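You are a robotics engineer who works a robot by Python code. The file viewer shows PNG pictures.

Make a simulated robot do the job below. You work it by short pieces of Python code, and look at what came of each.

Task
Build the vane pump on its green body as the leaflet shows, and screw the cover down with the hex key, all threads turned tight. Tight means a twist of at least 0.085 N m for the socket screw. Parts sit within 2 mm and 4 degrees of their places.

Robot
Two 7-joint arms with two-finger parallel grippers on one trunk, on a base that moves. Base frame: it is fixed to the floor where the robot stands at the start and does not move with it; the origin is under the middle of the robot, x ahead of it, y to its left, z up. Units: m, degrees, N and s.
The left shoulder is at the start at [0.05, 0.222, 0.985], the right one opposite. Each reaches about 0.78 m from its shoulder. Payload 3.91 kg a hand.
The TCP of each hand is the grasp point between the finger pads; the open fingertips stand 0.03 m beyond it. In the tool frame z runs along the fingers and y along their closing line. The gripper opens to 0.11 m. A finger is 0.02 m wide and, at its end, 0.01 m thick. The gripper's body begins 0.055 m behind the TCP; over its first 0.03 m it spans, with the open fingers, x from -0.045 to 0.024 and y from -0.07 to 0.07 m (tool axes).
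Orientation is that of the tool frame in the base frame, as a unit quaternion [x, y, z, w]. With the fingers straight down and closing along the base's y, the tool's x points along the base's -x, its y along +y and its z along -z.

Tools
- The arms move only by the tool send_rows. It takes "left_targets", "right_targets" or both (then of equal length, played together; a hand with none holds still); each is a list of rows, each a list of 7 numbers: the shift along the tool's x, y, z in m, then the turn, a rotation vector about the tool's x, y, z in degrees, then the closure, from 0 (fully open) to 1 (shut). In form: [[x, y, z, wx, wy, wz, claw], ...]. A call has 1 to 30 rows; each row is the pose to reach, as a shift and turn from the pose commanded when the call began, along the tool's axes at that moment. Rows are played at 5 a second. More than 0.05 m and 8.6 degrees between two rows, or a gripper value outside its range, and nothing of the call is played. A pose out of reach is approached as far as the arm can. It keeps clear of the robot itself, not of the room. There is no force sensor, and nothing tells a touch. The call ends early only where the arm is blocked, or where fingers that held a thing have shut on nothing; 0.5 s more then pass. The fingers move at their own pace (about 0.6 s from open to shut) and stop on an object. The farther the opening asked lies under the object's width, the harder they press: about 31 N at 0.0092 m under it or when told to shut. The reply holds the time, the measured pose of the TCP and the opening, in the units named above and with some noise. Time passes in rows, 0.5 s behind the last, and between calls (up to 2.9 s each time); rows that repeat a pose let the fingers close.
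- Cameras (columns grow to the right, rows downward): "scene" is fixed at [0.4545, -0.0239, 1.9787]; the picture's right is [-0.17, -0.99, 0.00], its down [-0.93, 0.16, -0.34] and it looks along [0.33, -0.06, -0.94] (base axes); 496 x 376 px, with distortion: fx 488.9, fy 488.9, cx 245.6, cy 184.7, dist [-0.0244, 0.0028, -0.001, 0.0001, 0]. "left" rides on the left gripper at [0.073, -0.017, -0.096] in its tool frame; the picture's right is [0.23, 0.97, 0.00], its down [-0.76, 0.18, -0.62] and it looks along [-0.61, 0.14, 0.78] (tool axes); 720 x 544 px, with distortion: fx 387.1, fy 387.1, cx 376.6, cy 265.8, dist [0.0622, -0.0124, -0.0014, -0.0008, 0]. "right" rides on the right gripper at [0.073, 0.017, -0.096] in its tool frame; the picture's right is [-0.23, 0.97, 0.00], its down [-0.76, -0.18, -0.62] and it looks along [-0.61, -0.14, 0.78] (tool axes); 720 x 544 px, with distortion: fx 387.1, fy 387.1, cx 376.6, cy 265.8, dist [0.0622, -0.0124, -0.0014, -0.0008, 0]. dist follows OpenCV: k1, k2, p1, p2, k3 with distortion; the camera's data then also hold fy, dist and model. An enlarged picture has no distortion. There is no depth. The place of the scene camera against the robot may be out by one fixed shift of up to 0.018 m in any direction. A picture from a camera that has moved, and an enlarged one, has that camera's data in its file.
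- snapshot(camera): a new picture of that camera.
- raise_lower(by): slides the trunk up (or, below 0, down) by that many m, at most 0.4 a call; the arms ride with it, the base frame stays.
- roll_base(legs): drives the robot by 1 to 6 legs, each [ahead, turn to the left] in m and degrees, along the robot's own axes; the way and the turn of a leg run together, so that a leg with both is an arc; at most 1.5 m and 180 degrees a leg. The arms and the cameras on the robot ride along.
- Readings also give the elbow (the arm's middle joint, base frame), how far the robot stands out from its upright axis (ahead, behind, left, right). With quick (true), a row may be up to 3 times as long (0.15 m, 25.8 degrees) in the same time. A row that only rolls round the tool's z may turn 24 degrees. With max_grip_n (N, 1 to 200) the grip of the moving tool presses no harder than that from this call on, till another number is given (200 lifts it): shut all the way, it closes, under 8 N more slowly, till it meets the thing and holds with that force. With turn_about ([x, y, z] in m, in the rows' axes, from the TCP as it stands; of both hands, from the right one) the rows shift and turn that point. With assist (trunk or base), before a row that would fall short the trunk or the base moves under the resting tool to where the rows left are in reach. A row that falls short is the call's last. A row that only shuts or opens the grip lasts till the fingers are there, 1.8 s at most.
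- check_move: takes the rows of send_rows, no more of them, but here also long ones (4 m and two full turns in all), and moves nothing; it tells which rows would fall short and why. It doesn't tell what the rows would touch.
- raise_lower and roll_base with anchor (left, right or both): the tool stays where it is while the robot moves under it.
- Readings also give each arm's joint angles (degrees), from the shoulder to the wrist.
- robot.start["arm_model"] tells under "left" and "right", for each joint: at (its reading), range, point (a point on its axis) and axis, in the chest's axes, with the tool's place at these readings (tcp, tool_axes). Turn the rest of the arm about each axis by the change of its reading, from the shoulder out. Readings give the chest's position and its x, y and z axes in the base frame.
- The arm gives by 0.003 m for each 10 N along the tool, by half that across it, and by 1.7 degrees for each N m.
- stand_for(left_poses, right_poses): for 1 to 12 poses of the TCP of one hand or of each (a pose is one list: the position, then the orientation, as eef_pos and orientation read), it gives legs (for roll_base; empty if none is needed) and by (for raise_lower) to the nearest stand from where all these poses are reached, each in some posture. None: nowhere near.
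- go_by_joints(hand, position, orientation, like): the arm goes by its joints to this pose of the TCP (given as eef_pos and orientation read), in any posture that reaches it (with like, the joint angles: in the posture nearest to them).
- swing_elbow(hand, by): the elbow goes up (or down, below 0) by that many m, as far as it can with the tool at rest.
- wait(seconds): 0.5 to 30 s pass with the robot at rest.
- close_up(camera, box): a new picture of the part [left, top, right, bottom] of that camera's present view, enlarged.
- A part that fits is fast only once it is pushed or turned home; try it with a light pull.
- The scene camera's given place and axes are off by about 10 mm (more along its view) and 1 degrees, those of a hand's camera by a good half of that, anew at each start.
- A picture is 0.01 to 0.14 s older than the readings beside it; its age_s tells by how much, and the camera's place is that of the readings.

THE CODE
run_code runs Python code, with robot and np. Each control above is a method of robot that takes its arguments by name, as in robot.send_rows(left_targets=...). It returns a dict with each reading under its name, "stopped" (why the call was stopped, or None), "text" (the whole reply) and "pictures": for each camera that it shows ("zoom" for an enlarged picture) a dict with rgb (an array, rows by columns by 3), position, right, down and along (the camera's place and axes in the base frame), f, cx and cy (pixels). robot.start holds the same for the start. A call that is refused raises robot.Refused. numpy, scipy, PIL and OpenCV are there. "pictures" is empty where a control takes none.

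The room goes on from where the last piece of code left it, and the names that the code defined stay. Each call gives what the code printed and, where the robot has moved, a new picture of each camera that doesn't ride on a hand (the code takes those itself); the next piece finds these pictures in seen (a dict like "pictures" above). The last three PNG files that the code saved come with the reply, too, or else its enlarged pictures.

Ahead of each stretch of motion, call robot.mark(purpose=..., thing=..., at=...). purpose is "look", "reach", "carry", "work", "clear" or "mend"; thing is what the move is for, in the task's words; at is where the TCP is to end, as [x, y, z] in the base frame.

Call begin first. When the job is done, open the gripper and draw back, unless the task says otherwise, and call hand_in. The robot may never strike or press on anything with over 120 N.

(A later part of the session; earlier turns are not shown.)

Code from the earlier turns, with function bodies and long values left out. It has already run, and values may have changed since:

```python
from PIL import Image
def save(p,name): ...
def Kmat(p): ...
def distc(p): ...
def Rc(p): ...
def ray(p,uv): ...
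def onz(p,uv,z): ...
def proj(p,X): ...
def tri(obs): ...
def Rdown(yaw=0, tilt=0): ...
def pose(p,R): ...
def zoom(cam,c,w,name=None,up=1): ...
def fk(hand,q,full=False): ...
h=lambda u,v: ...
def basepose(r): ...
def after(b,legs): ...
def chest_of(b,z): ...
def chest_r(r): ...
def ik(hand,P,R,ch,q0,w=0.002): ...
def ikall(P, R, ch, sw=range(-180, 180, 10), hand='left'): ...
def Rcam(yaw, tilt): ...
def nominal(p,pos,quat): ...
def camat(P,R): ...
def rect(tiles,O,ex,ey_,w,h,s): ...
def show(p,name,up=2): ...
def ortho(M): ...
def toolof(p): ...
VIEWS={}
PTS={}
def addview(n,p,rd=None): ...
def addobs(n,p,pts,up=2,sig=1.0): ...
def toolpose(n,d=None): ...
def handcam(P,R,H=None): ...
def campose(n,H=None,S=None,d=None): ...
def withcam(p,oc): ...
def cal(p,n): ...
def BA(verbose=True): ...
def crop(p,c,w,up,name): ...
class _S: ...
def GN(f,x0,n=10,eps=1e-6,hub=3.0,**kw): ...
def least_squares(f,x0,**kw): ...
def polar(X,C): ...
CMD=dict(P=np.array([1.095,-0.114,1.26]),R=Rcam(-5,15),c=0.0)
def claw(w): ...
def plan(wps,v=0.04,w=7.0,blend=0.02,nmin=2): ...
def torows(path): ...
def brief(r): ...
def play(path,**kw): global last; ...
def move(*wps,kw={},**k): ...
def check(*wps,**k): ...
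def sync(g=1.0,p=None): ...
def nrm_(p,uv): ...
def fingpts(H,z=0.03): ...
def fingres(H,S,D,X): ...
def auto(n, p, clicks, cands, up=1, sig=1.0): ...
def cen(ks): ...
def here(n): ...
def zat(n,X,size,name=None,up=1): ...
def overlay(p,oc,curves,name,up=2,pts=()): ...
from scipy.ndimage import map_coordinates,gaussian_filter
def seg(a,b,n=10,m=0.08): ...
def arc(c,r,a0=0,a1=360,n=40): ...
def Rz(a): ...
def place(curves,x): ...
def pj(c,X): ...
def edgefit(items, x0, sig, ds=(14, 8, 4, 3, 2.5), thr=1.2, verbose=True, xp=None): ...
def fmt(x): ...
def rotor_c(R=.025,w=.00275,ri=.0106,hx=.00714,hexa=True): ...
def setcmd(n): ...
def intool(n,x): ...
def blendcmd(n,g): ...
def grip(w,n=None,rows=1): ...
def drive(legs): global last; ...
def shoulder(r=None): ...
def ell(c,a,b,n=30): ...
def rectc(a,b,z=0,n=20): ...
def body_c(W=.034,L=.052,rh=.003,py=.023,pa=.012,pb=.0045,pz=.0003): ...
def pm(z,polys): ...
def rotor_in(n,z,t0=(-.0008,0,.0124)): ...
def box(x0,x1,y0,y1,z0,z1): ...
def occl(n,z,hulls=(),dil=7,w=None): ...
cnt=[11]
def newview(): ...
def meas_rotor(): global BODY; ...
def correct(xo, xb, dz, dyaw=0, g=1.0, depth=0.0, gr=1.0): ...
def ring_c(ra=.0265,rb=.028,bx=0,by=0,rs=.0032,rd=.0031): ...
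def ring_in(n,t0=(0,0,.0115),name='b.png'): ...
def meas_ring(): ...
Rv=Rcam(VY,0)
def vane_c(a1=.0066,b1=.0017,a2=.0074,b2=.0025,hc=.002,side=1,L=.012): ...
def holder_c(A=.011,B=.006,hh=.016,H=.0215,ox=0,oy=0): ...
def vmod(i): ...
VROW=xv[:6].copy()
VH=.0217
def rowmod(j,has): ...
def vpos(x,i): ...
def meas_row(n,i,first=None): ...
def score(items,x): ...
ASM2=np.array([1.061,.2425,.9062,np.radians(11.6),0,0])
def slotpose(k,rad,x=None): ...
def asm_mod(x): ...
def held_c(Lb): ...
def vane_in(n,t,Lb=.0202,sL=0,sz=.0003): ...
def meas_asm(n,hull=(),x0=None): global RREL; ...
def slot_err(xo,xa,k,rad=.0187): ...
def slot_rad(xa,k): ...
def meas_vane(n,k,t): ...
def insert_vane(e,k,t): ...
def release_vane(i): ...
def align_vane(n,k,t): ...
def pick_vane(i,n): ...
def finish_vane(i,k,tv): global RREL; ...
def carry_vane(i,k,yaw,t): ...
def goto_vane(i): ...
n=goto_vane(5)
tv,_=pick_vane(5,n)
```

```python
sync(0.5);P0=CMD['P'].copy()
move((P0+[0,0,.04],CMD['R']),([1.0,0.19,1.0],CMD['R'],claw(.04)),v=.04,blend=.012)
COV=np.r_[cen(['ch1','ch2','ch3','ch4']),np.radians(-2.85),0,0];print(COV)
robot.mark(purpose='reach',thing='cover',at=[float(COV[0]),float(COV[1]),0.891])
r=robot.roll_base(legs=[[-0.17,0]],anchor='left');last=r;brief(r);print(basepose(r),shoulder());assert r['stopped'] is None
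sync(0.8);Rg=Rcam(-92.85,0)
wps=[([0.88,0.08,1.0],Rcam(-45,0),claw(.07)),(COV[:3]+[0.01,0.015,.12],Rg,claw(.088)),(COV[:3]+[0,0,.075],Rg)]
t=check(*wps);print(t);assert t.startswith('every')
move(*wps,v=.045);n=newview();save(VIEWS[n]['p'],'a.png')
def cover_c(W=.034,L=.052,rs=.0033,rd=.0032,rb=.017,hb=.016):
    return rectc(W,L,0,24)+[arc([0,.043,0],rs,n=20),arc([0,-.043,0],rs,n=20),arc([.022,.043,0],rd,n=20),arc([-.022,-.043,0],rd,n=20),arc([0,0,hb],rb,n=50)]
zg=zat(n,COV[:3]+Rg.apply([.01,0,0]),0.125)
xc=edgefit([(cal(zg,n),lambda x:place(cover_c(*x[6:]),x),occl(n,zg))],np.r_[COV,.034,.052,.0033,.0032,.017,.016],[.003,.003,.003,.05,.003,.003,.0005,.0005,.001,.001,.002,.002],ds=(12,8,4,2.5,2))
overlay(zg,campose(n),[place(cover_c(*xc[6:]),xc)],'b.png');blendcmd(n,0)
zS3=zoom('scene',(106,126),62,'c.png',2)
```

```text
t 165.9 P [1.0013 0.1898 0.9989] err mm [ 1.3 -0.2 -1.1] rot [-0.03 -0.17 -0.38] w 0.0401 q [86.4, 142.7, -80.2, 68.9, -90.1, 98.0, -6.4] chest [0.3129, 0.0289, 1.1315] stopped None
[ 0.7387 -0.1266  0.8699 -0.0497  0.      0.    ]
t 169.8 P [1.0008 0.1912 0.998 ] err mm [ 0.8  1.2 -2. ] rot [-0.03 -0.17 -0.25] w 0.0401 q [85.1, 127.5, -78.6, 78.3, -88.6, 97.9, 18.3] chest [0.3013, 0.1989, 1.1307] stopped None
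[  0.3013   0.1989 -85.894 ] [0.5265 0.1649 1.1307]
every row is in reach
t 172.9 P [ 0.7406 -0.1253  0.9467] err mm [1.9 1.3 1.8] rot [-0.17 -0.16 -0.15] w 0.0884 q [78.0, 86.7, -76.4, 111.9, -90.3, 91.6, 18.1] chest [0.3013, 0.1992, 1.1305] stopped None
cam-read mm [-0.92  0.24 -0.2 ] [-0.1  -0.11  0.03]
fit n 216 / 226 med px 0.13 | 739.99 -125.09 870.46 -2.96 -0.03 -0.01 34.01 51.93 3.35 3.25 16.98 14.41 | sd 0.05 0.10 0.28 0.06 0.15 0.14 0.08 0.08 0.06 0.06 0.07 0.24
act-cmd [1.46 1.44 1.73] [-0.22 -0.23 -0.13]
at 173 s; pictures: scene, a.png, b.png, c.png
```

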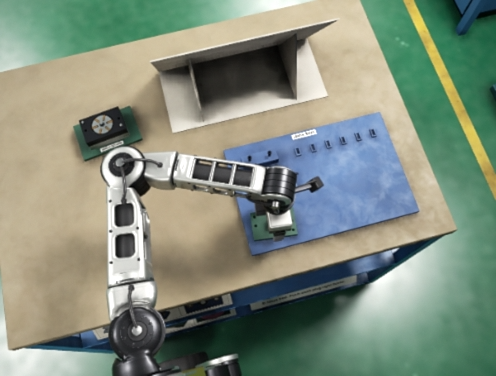

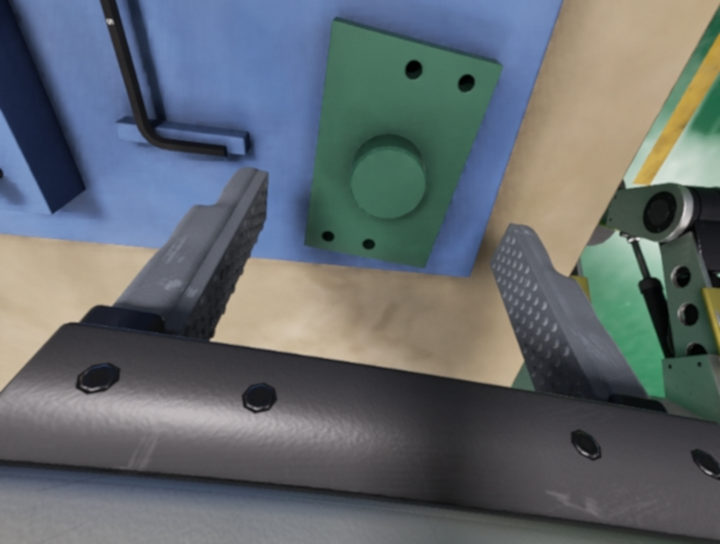

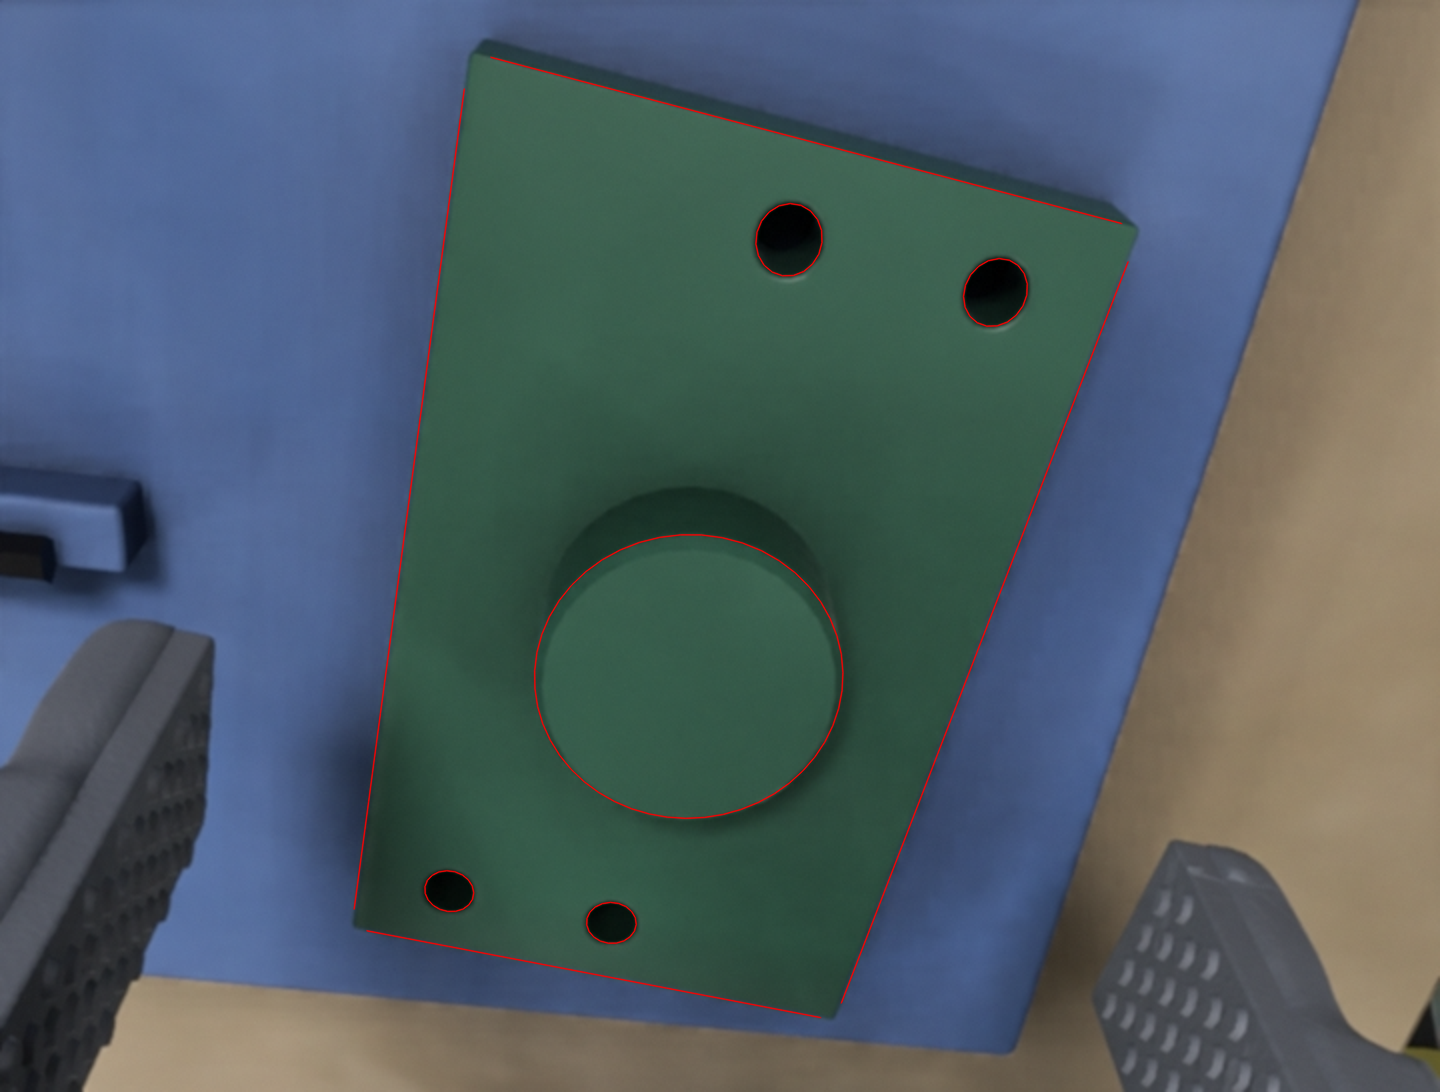

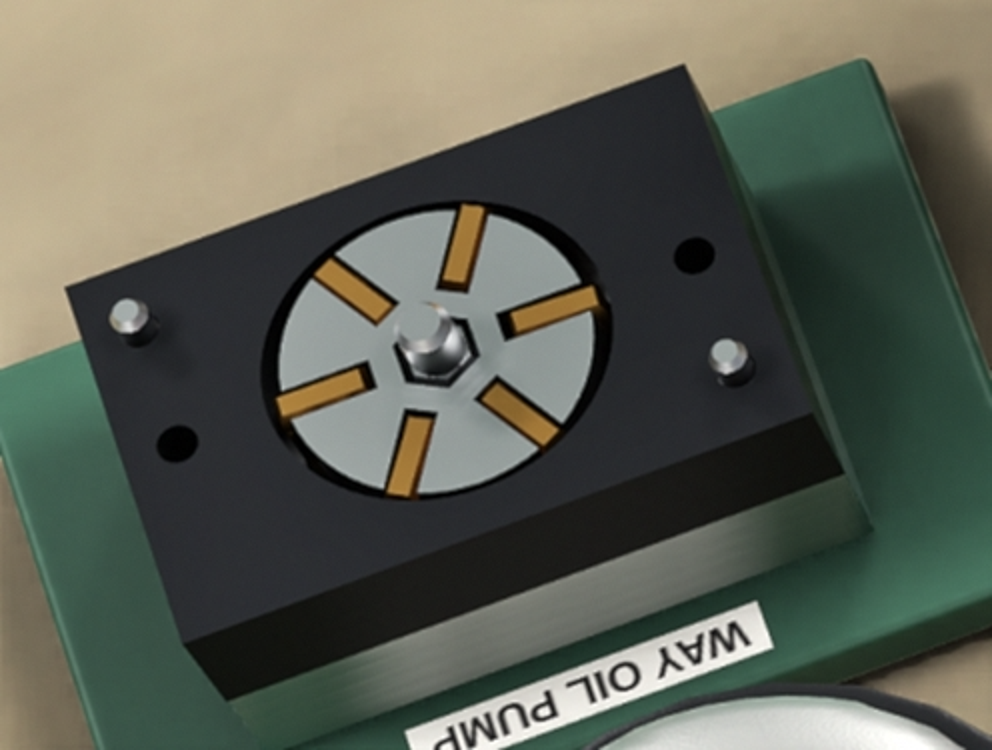

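```python
zkc=zoom('left',(170,90),200);nKC=n
COVC=cover_c(*xc[6:]);xc=xc[:6]
blendcmd(n,0.6);Rg=Rcam(np.degrees(xc[3])-90,0);G=xc[:3]+[0,0,.0205]
r=move((G+[0,0,.02],Rg),(G,Rg),v=.022,blend=.005)
def cover_in(n,t0,name='b.png'):
    P,R=toolpose(n);M=R.as_matrix();x0=np.r_[P+M@np.array(t0),np.arctan2(M[1,0],M[0,0])+np.pi/2,0,0]
    z=zoom('left',(410,195),460);m=occl(n,z,dil=2)
    x=edgefit([(cal(z,n),lambda x:place(COVC,x),m)],x0,[.003,.003,.003,.05,.02,.02],ds=(10,6,3,2))
    if name: overlay(z,campose(n),[place(COVC,x)],name)
    print('in tool',intool(n,x)[0]*1000);return x
n=newview();x=cover_in(n,(0,0,.0205));blendcmd(n,0);tc=intool(n,x)[0]
if tc[2]>.0222 or abs(tc[1])>.002 or abs(tc[0])>.0025:
    move((CMD['P']+.8*CMD['R'].apply(tc-[0,0,.0205]),CMD['R']),nmin=1);n=newview();x=cover_in(n,(0,0,.0205));tc=intool(n,x)[0]
r=grip(0.058,28)
assert 0.064<r['left_gripper_width']<0.07
robot.mark(purpose='carry',thing='cover',at=[1.061,0.2415,0.939])
sync(.4);P0=CMD['P'].copy();Rb=Rcam(11.6-90,0)
wps=[(P0+[0,0,.08],CMD['R']),([0.86,0.1,1.0],Rcam(-86,0)),([0.96,0.235,1.005],Rcam(-81,0)),([1.061,0.2415,1.005],Rb),([1.061,0.2415,0.978],Rb)]
t=check(*wps);print(t);assert t.startswith('every')
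r=move(*wps,v=.038,blend=.018)
n=newview();save(VIEWS[n]['p'],'a.png');tc[1]=0;xo=cover_in(n,tc);blendcmd(n,0)
z=zoom('left',(425,70),230,'c.png',2)
```

```text
act-cmd [1.46 1.44 1.73] [-0.22 -0.23 -0.13]
t 174.3 P [ 0.7405 -0.1243  0.8906] err mm [ 0.5  0.8 -0.4] rot [ 0.16 -0.    0.04] w 0.0884 q [71.6, 86.1, -80.3, 111.0, -94.2, 82.5, 18.0] chest [0.3013, 0.1993, 1.1305] stopped None
cam-read mm [-2.26  0.28 -0.33] [-0.04  0.07 -0.07]
fit n 221 / 226 med px 0.23 | 739.56 -125.67 869.67 -2.99 -0.04 -0.26 | sd 0.04 0.06 0.11 0.06 0.11 0.17
in tool [ 1.547  -0.2805 20.7596]
act-cmd [-0.62  0.93 -0.53] [ 0.14  0.04 -0.  ]
t 174.8 P [ 0.7405 -0.1242  0.8907] err mm [ 0.5  0.9 -0.3] rot [ 0.16 -0.    0.04] w 0.0677 q [71.6, 86.1, -80.3, 111.0, -94.1, 82.4, 18.0] chest [0.3013, 0.1993, 1.1305] stopped None
every row is in reach
t 179.0 P [1.0615 0.2416 0.9757] err mm [ 0.5  0.1 -2.3] rot [0.31 0.19 0.01] w 0.0678 q [84.3, 119.8, -81.7, 52.3, -90.0, 94.6, -59.8] chest [0.3021, 0.2005, 1.1289] stopped None
cam-read mm [ 0.17  1.72 -0.36] [-0.15 -0.1  -0.1 ]
fit n 198 / 226 med px 0.21 | 1061.90 240.89 954.77 11.52 0.16 -0.27 | sd 0.05 0.06 0.13 0.06 0.11 0.17
in tool [ 1.6876 -0.027  20.7442]
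act-cmd [ 0.58  0.96 -2.48] [ 0.22  0.13 -0.06]
at 179 s; pictures: scene, a.png, b.png, c.png
```

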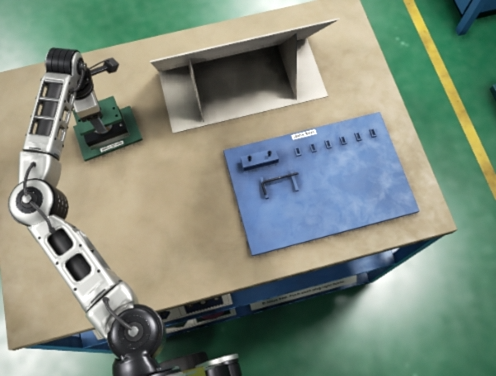

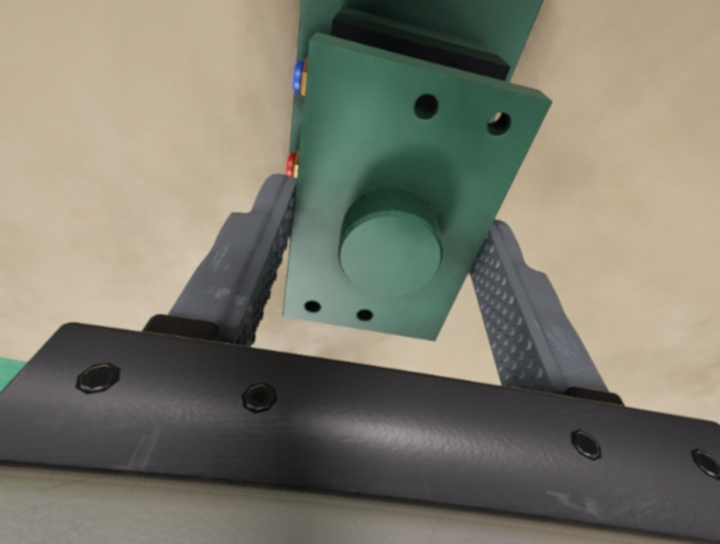

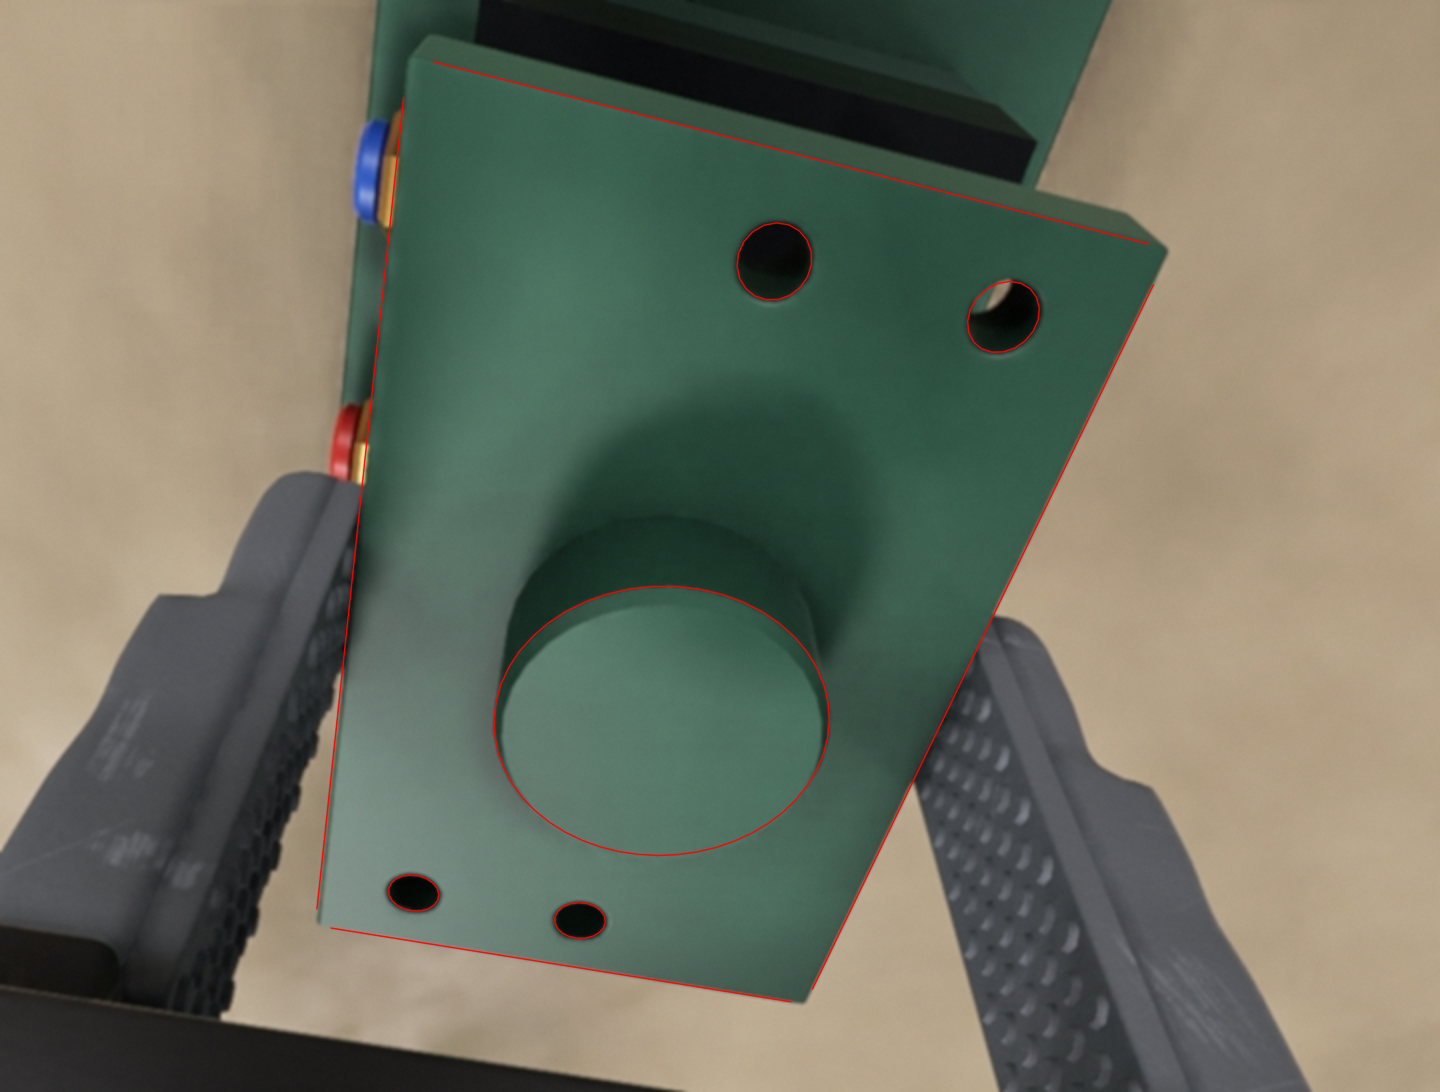

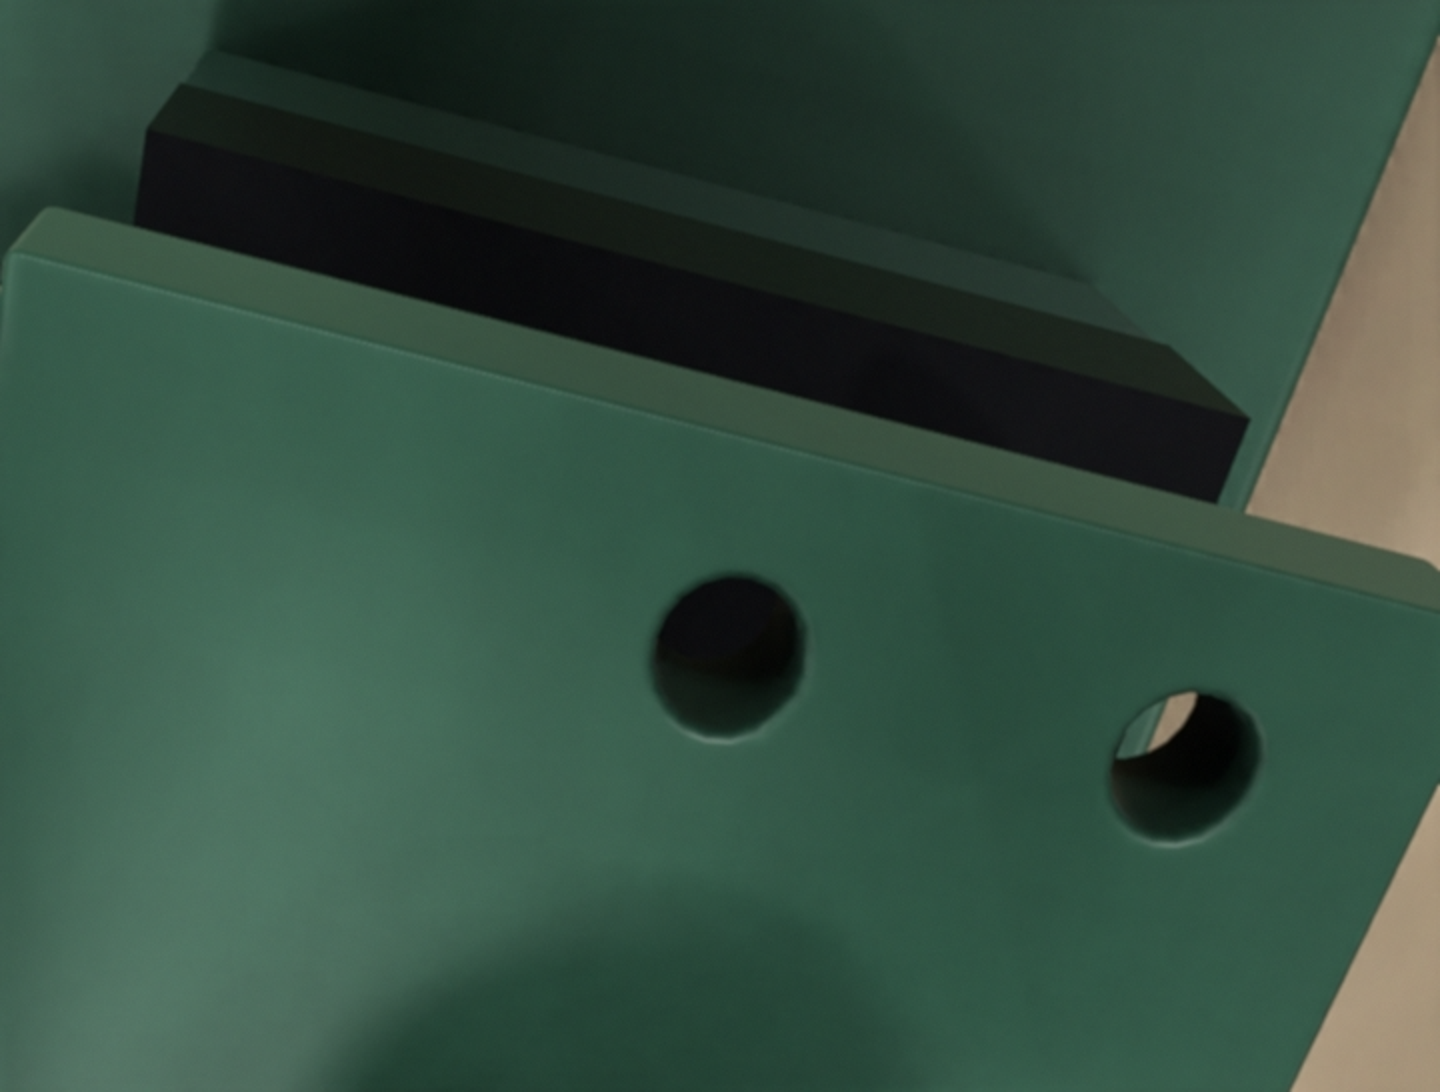

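```python
REND=[seg([.034,-.052,0],[-.034,-.052,0],50,.03),seg([.034,-.052,-.022],[-.034,-.052,-.022],30,.03)]+[seg([s*.034,-.052,0],[s*.034,-.052,-.022],16) for s in (-1,1)]+[seg([s*.034,-.052,0],[s*.034,-.045,0],16) for s in (-1,1)]
RG=np.array([1.0607,.2415,.9065,np.radians(11.63),0,0]);CT=.012
def meas_cover():
    n=str(cnt[0]);xo=cover_in(n,tc,None);z=zoom('left',(428,75),260)
    m=occl(n,z,place([box(-.034,.034,-.052,.052,-CT,0)],xo),dil=3);items=[(cal(z,n),lambda x:place(REND,x),m)]
    xs=[edgefit(items,RG+[0,dy,0,0,0,0],[.003,.003,.001,.005,.001,.001],ds=(12,8,5,3,2),verbose=False) for dy in (-.0015,0,.0015)]
    xb=edgefit(items,max(xs,key=lambda x:score(items,x)),[.003,.003,.001,.005,.001,.001],ds=(2,),xp=RG)
    overlay(z,campose(n),[place(REND,xb),place(COVC,xo)],'a.png',2)
    print('cover-ring',fmt(xo-xb));blendcmd(n,0);return n,xo,xb
tc=intool(n,xo)[0]
n,xo,xb=meas_cover()
assert np.linalg.norm((xo-xb)[:2])<.004
P,R=correct(xo,xb,CT+0.014,0,depth=CT,gr=0,g=.85)
r=move((P+[0,0,.010],R),(P,R),v=.012,blend=.002)
n=newview();n,xo,xb=meas_cover()
```

```text
fit n 199 / 226 med px 0.22 | 1061.90 240.88 954.78 11.52 0.16 -0.28 | sd 0.05 0.06 0.14 0.07 0.11 0.17
in tool [ 1.6965 -0.0285 20.7348]
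fit n 133 / 144 med px 0.05 | 1060.45 241.84 905.58 11.57 -0.00 -0.00 | sd 0.05 0.03 0.19 0.05 0.05 0.06
cover-ring 1.45 -0.96 49.20 -0.06 0.17 -0.28
act-cmd [ 0.58  0.96 -2.48] [ 0.22  0.13 -0.06]
t 180.0 P [1.0592 0.2423 0.9534] err mm [-0.5  0.  -1.4] rot [0.14 0.18 0.17] w 0.0678 q [86.8, 120.7, -86.8, 54.1, -89.0, 91.5, -58.9] chest [0.302, 0.2006, 1.1289] stopped None
cam-read mm [-1.24  1.12  1.19] [-0.12 -0.07 -0.11]
fit n 198 / 226 med px 0.18 | 1058.89 241.24 933.26 11.67 0.01 -0.28 | sd 0.05 0.07 0.14 0.06 0.11 0.17
in tool [ 1.6817 -0.0253 20.7369]
fit n 116 / 144 med px 0.08 | 1059.99 242.38 906.26 11.63 -0.02 -0.00 | sd 0.05 0.03 0.24 0.05 0.05 0.06
cover-ring -1.09 -1.14 27.00 0.04 0.03 -0.28
act-cmd [-1.14  0.57 -0.8 ] [0.07 0.14 0.1 ]
at 180 s; pictures: scene, a.png
```

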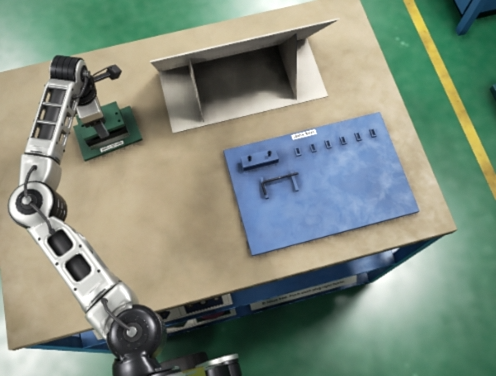

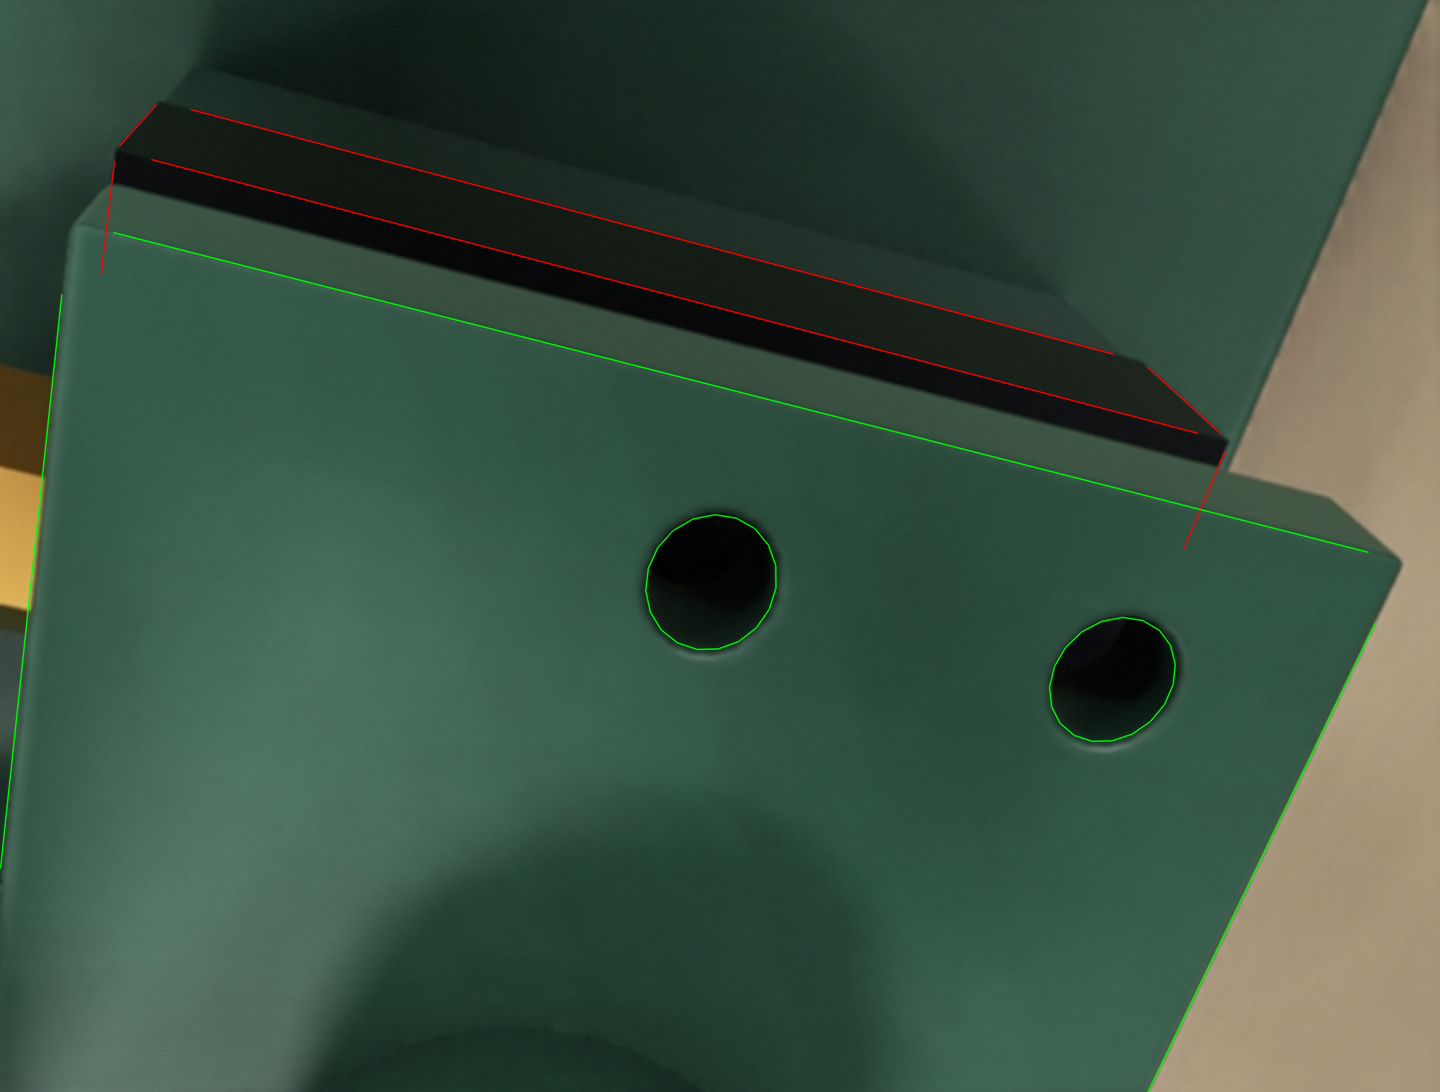

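```python
for hgt in (.0115,.0105):
    P,R=correct(xo,xb,CT+hgt,0,depth=CT,gr=0,g=.9)
    r=move((P,R),v=.01,nmin=1)
    n=newview();n,xo,xb=meas_cover()
    if np.linalg.norm((xo-xb)[:2])<.0009:break
if np.linalg.norm((xo-xb)[:2])<.0009:
    P,R=correct(xo,xb,CT+0.003,0,depth=CT,gr=0,g=.8)
    r=move((P+[0,0,.0065],R),(P,R),v=.005,blend=.001)
    n=newview();n,xo,xb=meas_cover()
    if (xo-xb)[2]<CT+.0046 and abs(intool(n,xo)[0][2]-tc[2])<.0004:
        P,R=correct(xo,xb,CT-0.003,0,depth=CT,gr=0,g=.8)
        r=move((P,R),v=.006)
        n=newview();n,xo,xb=meas_cover()
```

```text
t 180.7 P [1.061  0.2421 0.9511] err mm [ 0.4 -1.2 -0.2] rot [0.22 0.27 0.01] w 0.0678 q [87.0, 120.3, -87.4, 53.5, -88.9, 91.2, -59.2] chest [0.302, 0.2006, 1.1289] stopped None
cam-read mm [-0.88  0.19 -0.4 ] [-0.05 -0.07 -0.03]
fit n 197 / 226 med px 0.18 | 1060.84 240.63 930.15 11.55 0.13 -0.19 | sd 0.05 0.07 0.13 0.06 0.11 0.17
in tool [ 1.6714 -0.0277 20.749 ]
fit n 112 / 144 med px 0.05 | 1060.67 242.18 905.76 11.60 0.00 0.00 | sd 0.05 0.04 0.30 0.05 0.05 0.06
cover-ring 0.18 -1.55 24.38 -0.05 0.13 -0.19
act-cmd [-0.09 -1.12 -0.4 ] [ 0.19  0.22 -0.01]
t 181.2 P [1.0611 0.2431 0.9492] err mm [ 0.6 -1.6 -0.2] rot [0.22 0.27 0.01] w 0.0678 q [87.1, 120.3, -87.7, 53.3, -88.8, 90.9, -59.4] chest [0.3019, 0.2006, 1.1289] stopped None
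cam-read mm [-1.81 -0.19  1.02] [-0.09 -0.14 -0.01]
fit n 197 / 226 med px 0.17 | 1060.49 241.43 928.96 11.56 0.11 -0.23 | sd 0.05 0.06 0.13 0.06 0.11 0.17
in tool [ 1.6757 -0.0263 20.741 ]
fit n 114 / 144 med px 0.05 | 1059.92 241.99 906.16 11.60 -0.00 0.00 | sd 0.05 0.04 0.26 0.05 0.05 0.06
cover-ring 0.57 -0.57 22.80 -0.04 0.11 -0.23
act-cmd [-0.26 -1.68  0.29] [0.16 0.19 0.  ]
t 182.3 P [1.0606 0.2419 0.9404] err mm [ 0.6 -3.2 -1.2] rot [0.16 0.02 0.01] w 0.0678 q [88.1, 120.7, -89.8, 54.1, -88.5, 89.4, -59.2] chest [0.3022, 0.2006, 1.1289] stopped None
cam-read mm [-0.94  1.51  0.16] [-0.15 -0.12 -0.16]
fit n 192 / 226 med px 0.18 | 1060.51 241.08 919.70 11.47 0.04 -0.46 | sd 0.05 0.07 0.13 0.06 0.11 0.17
in tool [ 1.6455 -0.0322 20.7762]
fit n 112 / 144 med px 0.06 | 1060.49 240.79 906.62 11.56 -0.02 -0.00 | sd 0.04 0.04 0.28 0.05 0.05 0.06
cover-ring 0.02 0.29 13.08 -0.09 0.06 -0.45
act-cmd [ 0.17 -2.46 -1.13] [ 0.07 -0.05 -0.09]
t 182.9 P [1.0617 0.2436 0.9392] err mm [ 1.8 -1.3  1.7] rot [ 0.18 -0.14  0.01] w 0.0678 q [88.3, 120.7, -90.2, 54.1, -88.5, 89.0, -59.2] chest [0.3018, 0.2005, 1.1291] stopped None
cam-read mm [-2.27  1.5   0.38] [-0.02 -0.06 -0.07]
fit n 192 / 226 med px 0.17 | 1061.00 242.80 918.61 11.53 0.16 -0.55 | sd 0.05 0.07 0.13 0.06 0.11 0.17
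in tool [ 1.6529 -0.0412 20.7736]
fit n 62 / 144 med px 0.03 | 1060.99 242.55 906.58 11.62 0.00 0.00 | sd 0.05 0.04 0.36 0.08 0.06 0.06
cover-ring 0.01 0.25 12.03 -0.09 0.16 -0.56
act-cmd [ 0.69 -0.53  1.86] [ 0.16 -0.18 -0.04]
at 183 s; pictures: scene, a.png
```

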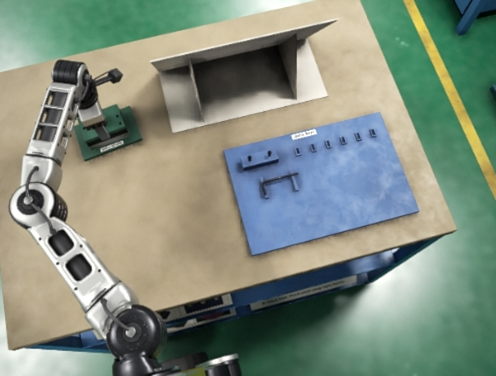

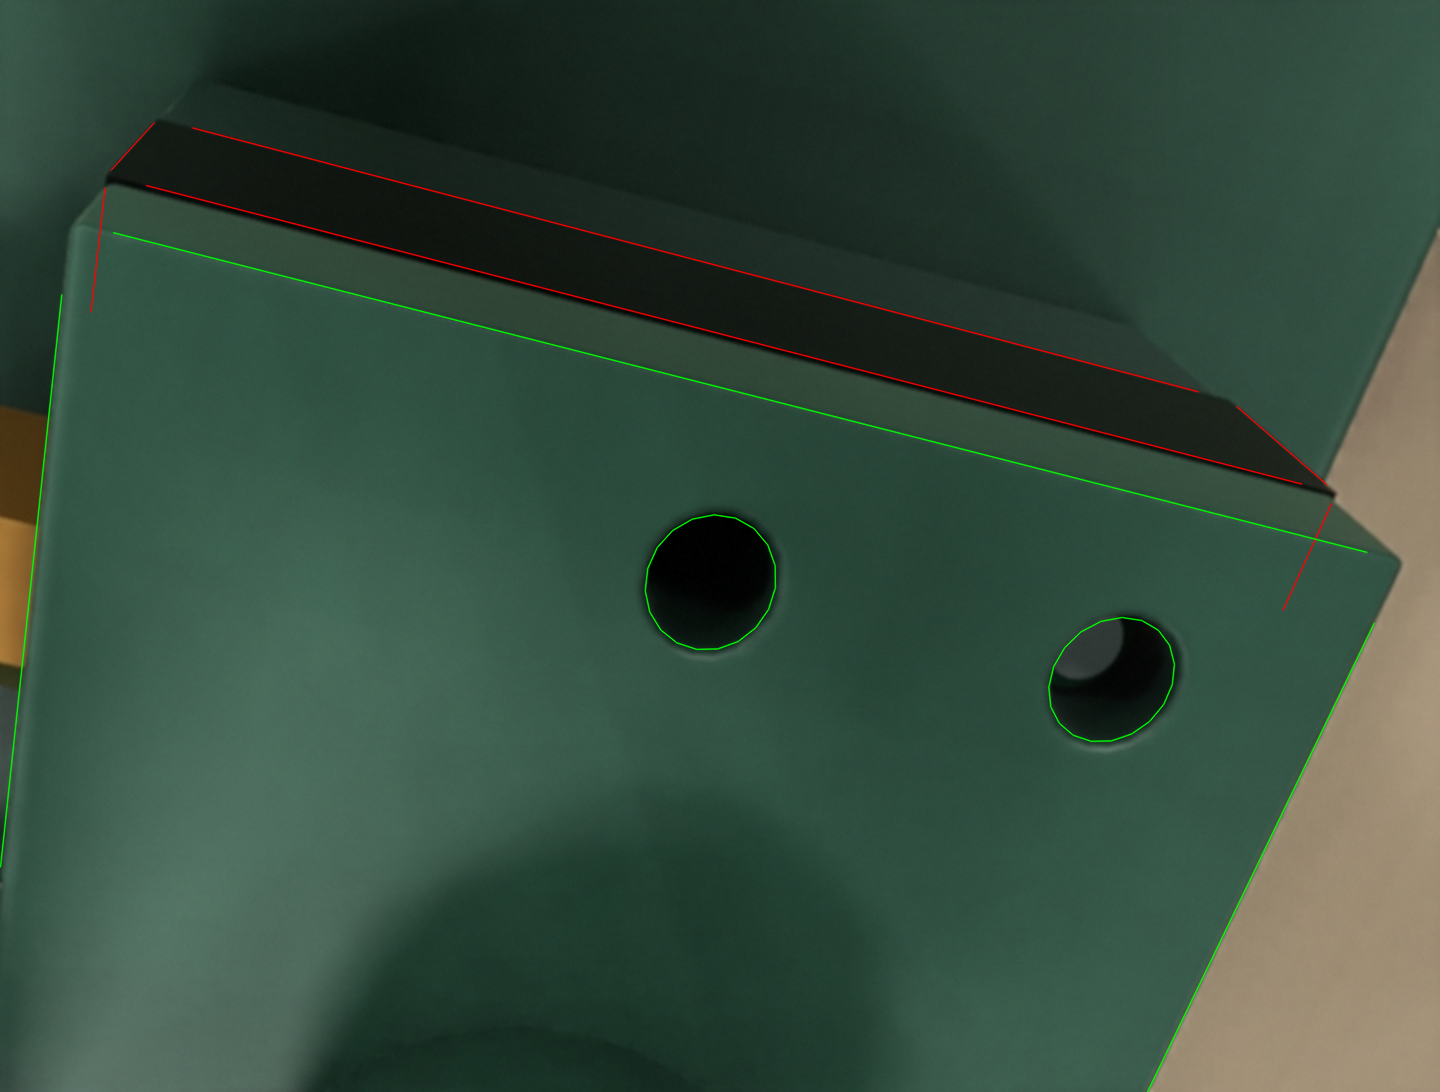

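```python
robot.mark(purpose='clear',thing='cover',at=[1.061,0.242,0.99])
r=grip(0.083,200)
n=newview();XCOV=cover_in(n,tc,None);zbr=zoom('scene',(110,75),100,'c.png',2);nBR=n
sync(0.5);P0=CMD['P'].copy();R0=CMD['R'];SC=[PTS['sc1'].copy(),PTS['sc2'].copy()];print(SC,[PTS[k] for k in ('k1','k2','k3','k4')])
robot.mark(purpose='reach',thing='socket screw 1',at=[float(a) for a in SC[0]+[0,0,.0225]])
wps=[(P0+[0,0,.06],R0,claw(.083)),([0.93,0.19,1.01],Rcam(-50,0),claw(.06)),(SC[0]+[0,.025,.095],Rv,claw(.026)),(SC[0]+[0,0,.075],Rv),(SC[0]+[0,0,.052],Rv)]
t=check(*wps);print(t);assert t.startswith('every')
r=move(*wps,v=.045,blend=.016)
n=newview();save(VIEWS[n]['p'],'a.png');blendcmd(n,0)
zsc=zat(n,SC[0]-[0,0,.008],0.03,'b.png',2)
```

```text
t 183.7 P [1.0588 0.2439 0.9361] err mm [-1.1 -1.  -1.4] rot [0.32 0.03 0.01] w 0.0831 q [88.6, 121.2, -90.9, 55.0, -88.4, 88.7, -58.8] chest [0.3, 0.1995, 1.1285] stopped None
cam-read mm [-1.52  1.35 -0.57] [-0.07 -0.16 -0.06]
fit n 205 / 226 med px 0.19 | 1060.90 242.61 918.18 11.53 0.22 -0.21 | sd 0.04 0.07 0.12 0.06 0.10 0.16
in tool [ 2.5801 -2.3695 17.6256]
[array([ 0.9033, -0.101 ,  0.9021]), array([ 0.9067, -0.1508,  0.9019])] [array([ 0.9166, -0.0802,  0.8831]), array([ 0.9228, -0.1697,  0.8831]), array([ 0.8933, -0.1717,  0.8831]), array([ 0.8872, -0.0823,  0.8831])]
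every row is in reach
t 187.5 P [ 0.9055 -0.1007  0.9542] err mm [2.2 0.3 0.1] rot [-0.24  0.22  0.01] w 0.0264 q [73.8, 91.9, -71.6, 83.4, -89.4, 92.1, 81.4] chest [0.3002, 0.1994, 1.129] stopped None
cam-read mm [-1.94 -0.41 -0.22] [ 0.01 -0.07 -0.  ]
act-cmd [1.23 0.05 0.01] [-0.23  0.18  0.01]
at 188 s; pictures: scene, c.png, a.png, b.png
```

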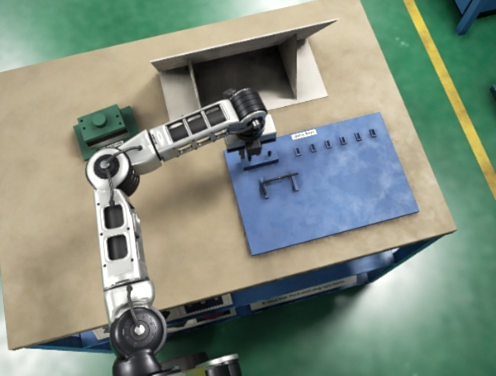

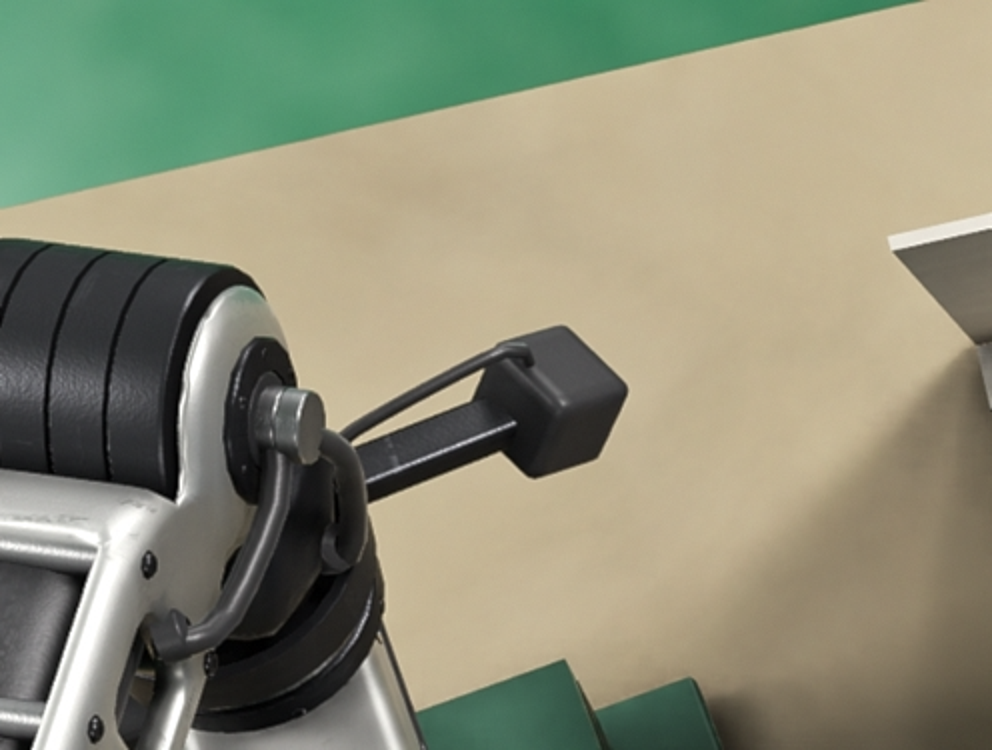

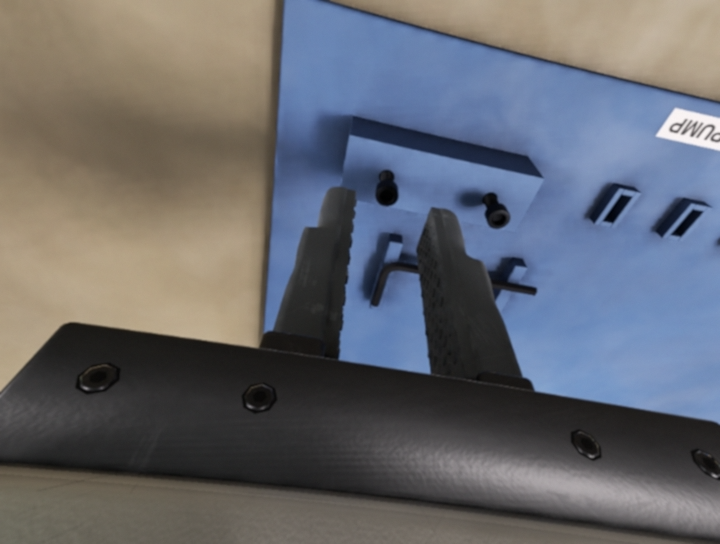

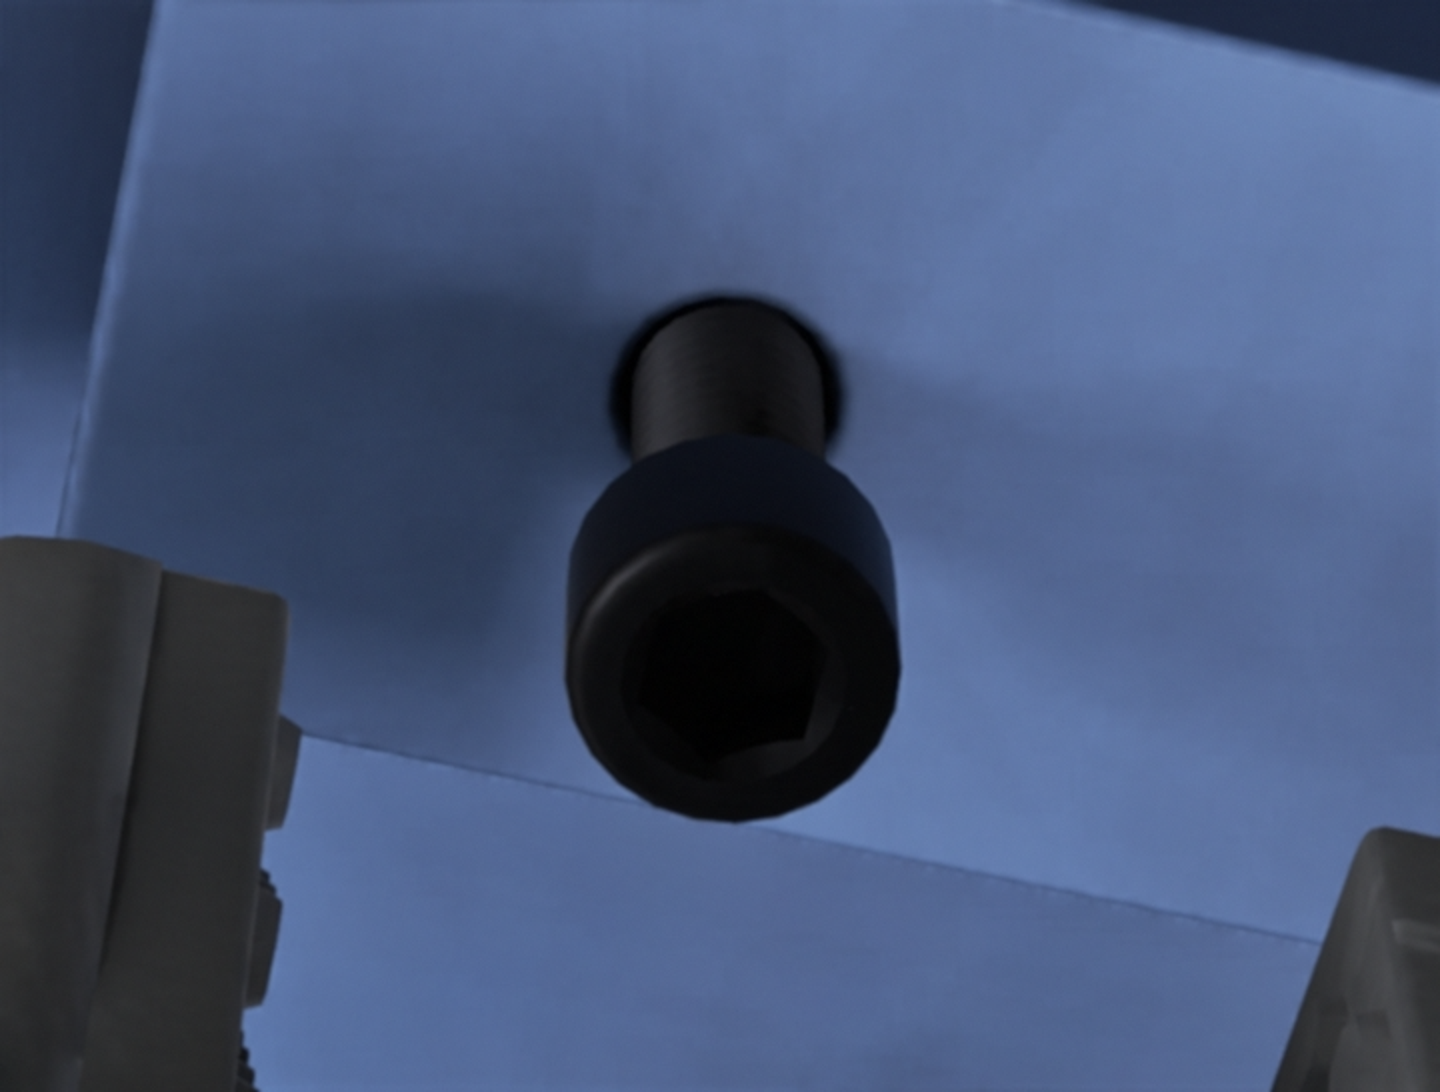

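```python
def cylframe(A,u,o):
    u=np.array(u,float)/np.linalg.norm(u);e=o-A;e=e-u*(e@u);d=np.linalg.norm(e);e/=d;return u,e,np.cross(u,e),d
def carc(A,u,o,r,s,a0,a1,n=20):
    u,e,f,d=cylframe(A,u,o);t=np.radians(np.linspace(a0,a1,n))[:,None];return A+u*s+r*(np.cos(t)*e+np.sin(t)*f)
def csides(A,u,o,r,s0,s1,n=10):
    u,e,f,d=cylframe(A,u,o);c=r/d;s=np.sqrt(1-c*c);return [seg(A+u*s0+r*(c*e+k*s*f),A+u*s1+r*(c*e+k*s*f),n,0) for k in (-1,1)]
DN=np.array([0,0,-1.])
def head_c(A,o,u=DN,r=.005,hh=.006,top=.0005):
    return [carc(A,u,o,r-.0001,top,100,260,24),carc(A,u,o,r,hh,42,85,8),carc(A,u,o,r,hh,-85,-42,8)]+csides(A,u,o,r,.001,hh,5)
def block_c(W=.015,L=.045,H=.025): return rectc(W,L,0,30)+[seg([W,L,-H],[W,-L,-H],20)]
BLK=np.r_[cen(['k1','k2','k3','k4']),np.radians(3.88),0,0]
zb_=zat(n,BLK[:3],0.085);c=cal(zb_,n)
sch=lambda A:np.r_[arc(A,.0052),arc(A-[0,0,.02],.0052)]
xk=edgefit([(c,lambda x:place(block_c(*x[6:]),x),occl(n,zb_,[sch(SC[0]),sch(SC[1])]))],np.r_[BLK,.015,.045,.025],[.003,.003,.003,.01,.002,.002,.0005,0,.001],ds=(12,8,4,2.5,2),thr=.8)
def holepos(x,i): return place([np.array([[0,.025-.05*i,0]])],x)[0][0]
zsc2=zat(n,SC[1]-[0,0,.008],0.03);o=c['position']
def smod(i):
    def f(x):
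        Hh=holepos(xk,i)+[x[0],x[1],0];A=holepos(xk,i)+[x[9+2*i],x[10+2*i],x[2]]
        return head_c(A,o,DN,x[6],x[7])+[carc(Hh,DN,o,x[8],0,-110,110,24)]+csides(A,DN,o,x[13],.0135,.015,3)
    return f
xs=edgefit([(cal(z,n),smod(i)) for i,z in enumerate((zsc,zsc2))],np.r_[0,0,.019,0,0,0,.005,.006,.0036,0,0,0,0,.003],[.001,.001,.002,0,0,0,.0005,.001,.0005,.0003,.0003,.0003,.0003,.0003],ds=(14,8,4,2.5,2))
Image.fromarray(np.hstack([overlay(z,campose(n),[smod(i)(xs),place(block_c(*xk[6:]),xk)],None,1)[:540] for i,z in enumerate((zsc,zsc2))])).save('a.png')
overlay(zb_,campose(n),[place(block_c(*xk[6:]),xk)],'b.png')
def bright(z,g=0.5,hi=70):
    q=dict(z);q['rgb']=(255*np.clip(gaussian_filter(z['rgb'].astype(float),(.8,.8,0))/hi,0,1)**g).astype('u1');return q
show(bright(zsc,.7,40),'c.png')
# camera housing's reach from the tool's axis
Pt,Rt=toolpose(nBR);cS=cal(zbr,'S')
for zz in (1.04,1.05,1.06): print([Rt.inv().apply(onz(cS,h(*uv),zz)-Pt).round(4) for uv in [(628,390),(568,325),(600,458),(533,477)]])
print(proj(cS,campose(nBR)[0])*2)
```

```text
fit n 117 / 140 med px 0.14 | 905.16 -126.12 883.79 3.84 0.02 -0.02 14.86 45.00 25.30 | sd 0.09 0.05 0.16 0.08 0.11 0.11 0.05 0.00 0.26
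fit n 158 / 160 med px 0.23 | -0.04 -0.36 19.44 0.00 0.00 0.00 4.89 6.20 3.31 0.02 -0.01 0.00 -0.04 3.00 | sd 0.04 0.03 0.34 0.00 0.00 0.00 0.02 0.12 0.03 0.17 0.06 0.16 0.17 0.04
[array([ 0.0976, -0.0188, -0.1046]), array([ 0.0899, -0.041 , -0.1045]), array([ 0.0862, -0.004 , -0.1046]), array([ 0.0705, -0.0052, -0.1045])]
[array([ 0.0979, -0.0117, -0.1146]), array([ 0.0904, -0.0337, -0.1145]), array([ 0.0866,  0.0029, -0.1146]), array([ 0.0711,  0.0017, -0.1145])]
[array([ 0.0983, -0.0047, -0.1246]), array([ 0.0908, -0.0264, -0.1245]), array([ 0.0871,  0.0098, -0.1246]), array([ 0.0717,  0.0086, -0.1245])]
[[541.185  444.2146]]
at 188 s; pictures: a.png, b.png, c.png
```

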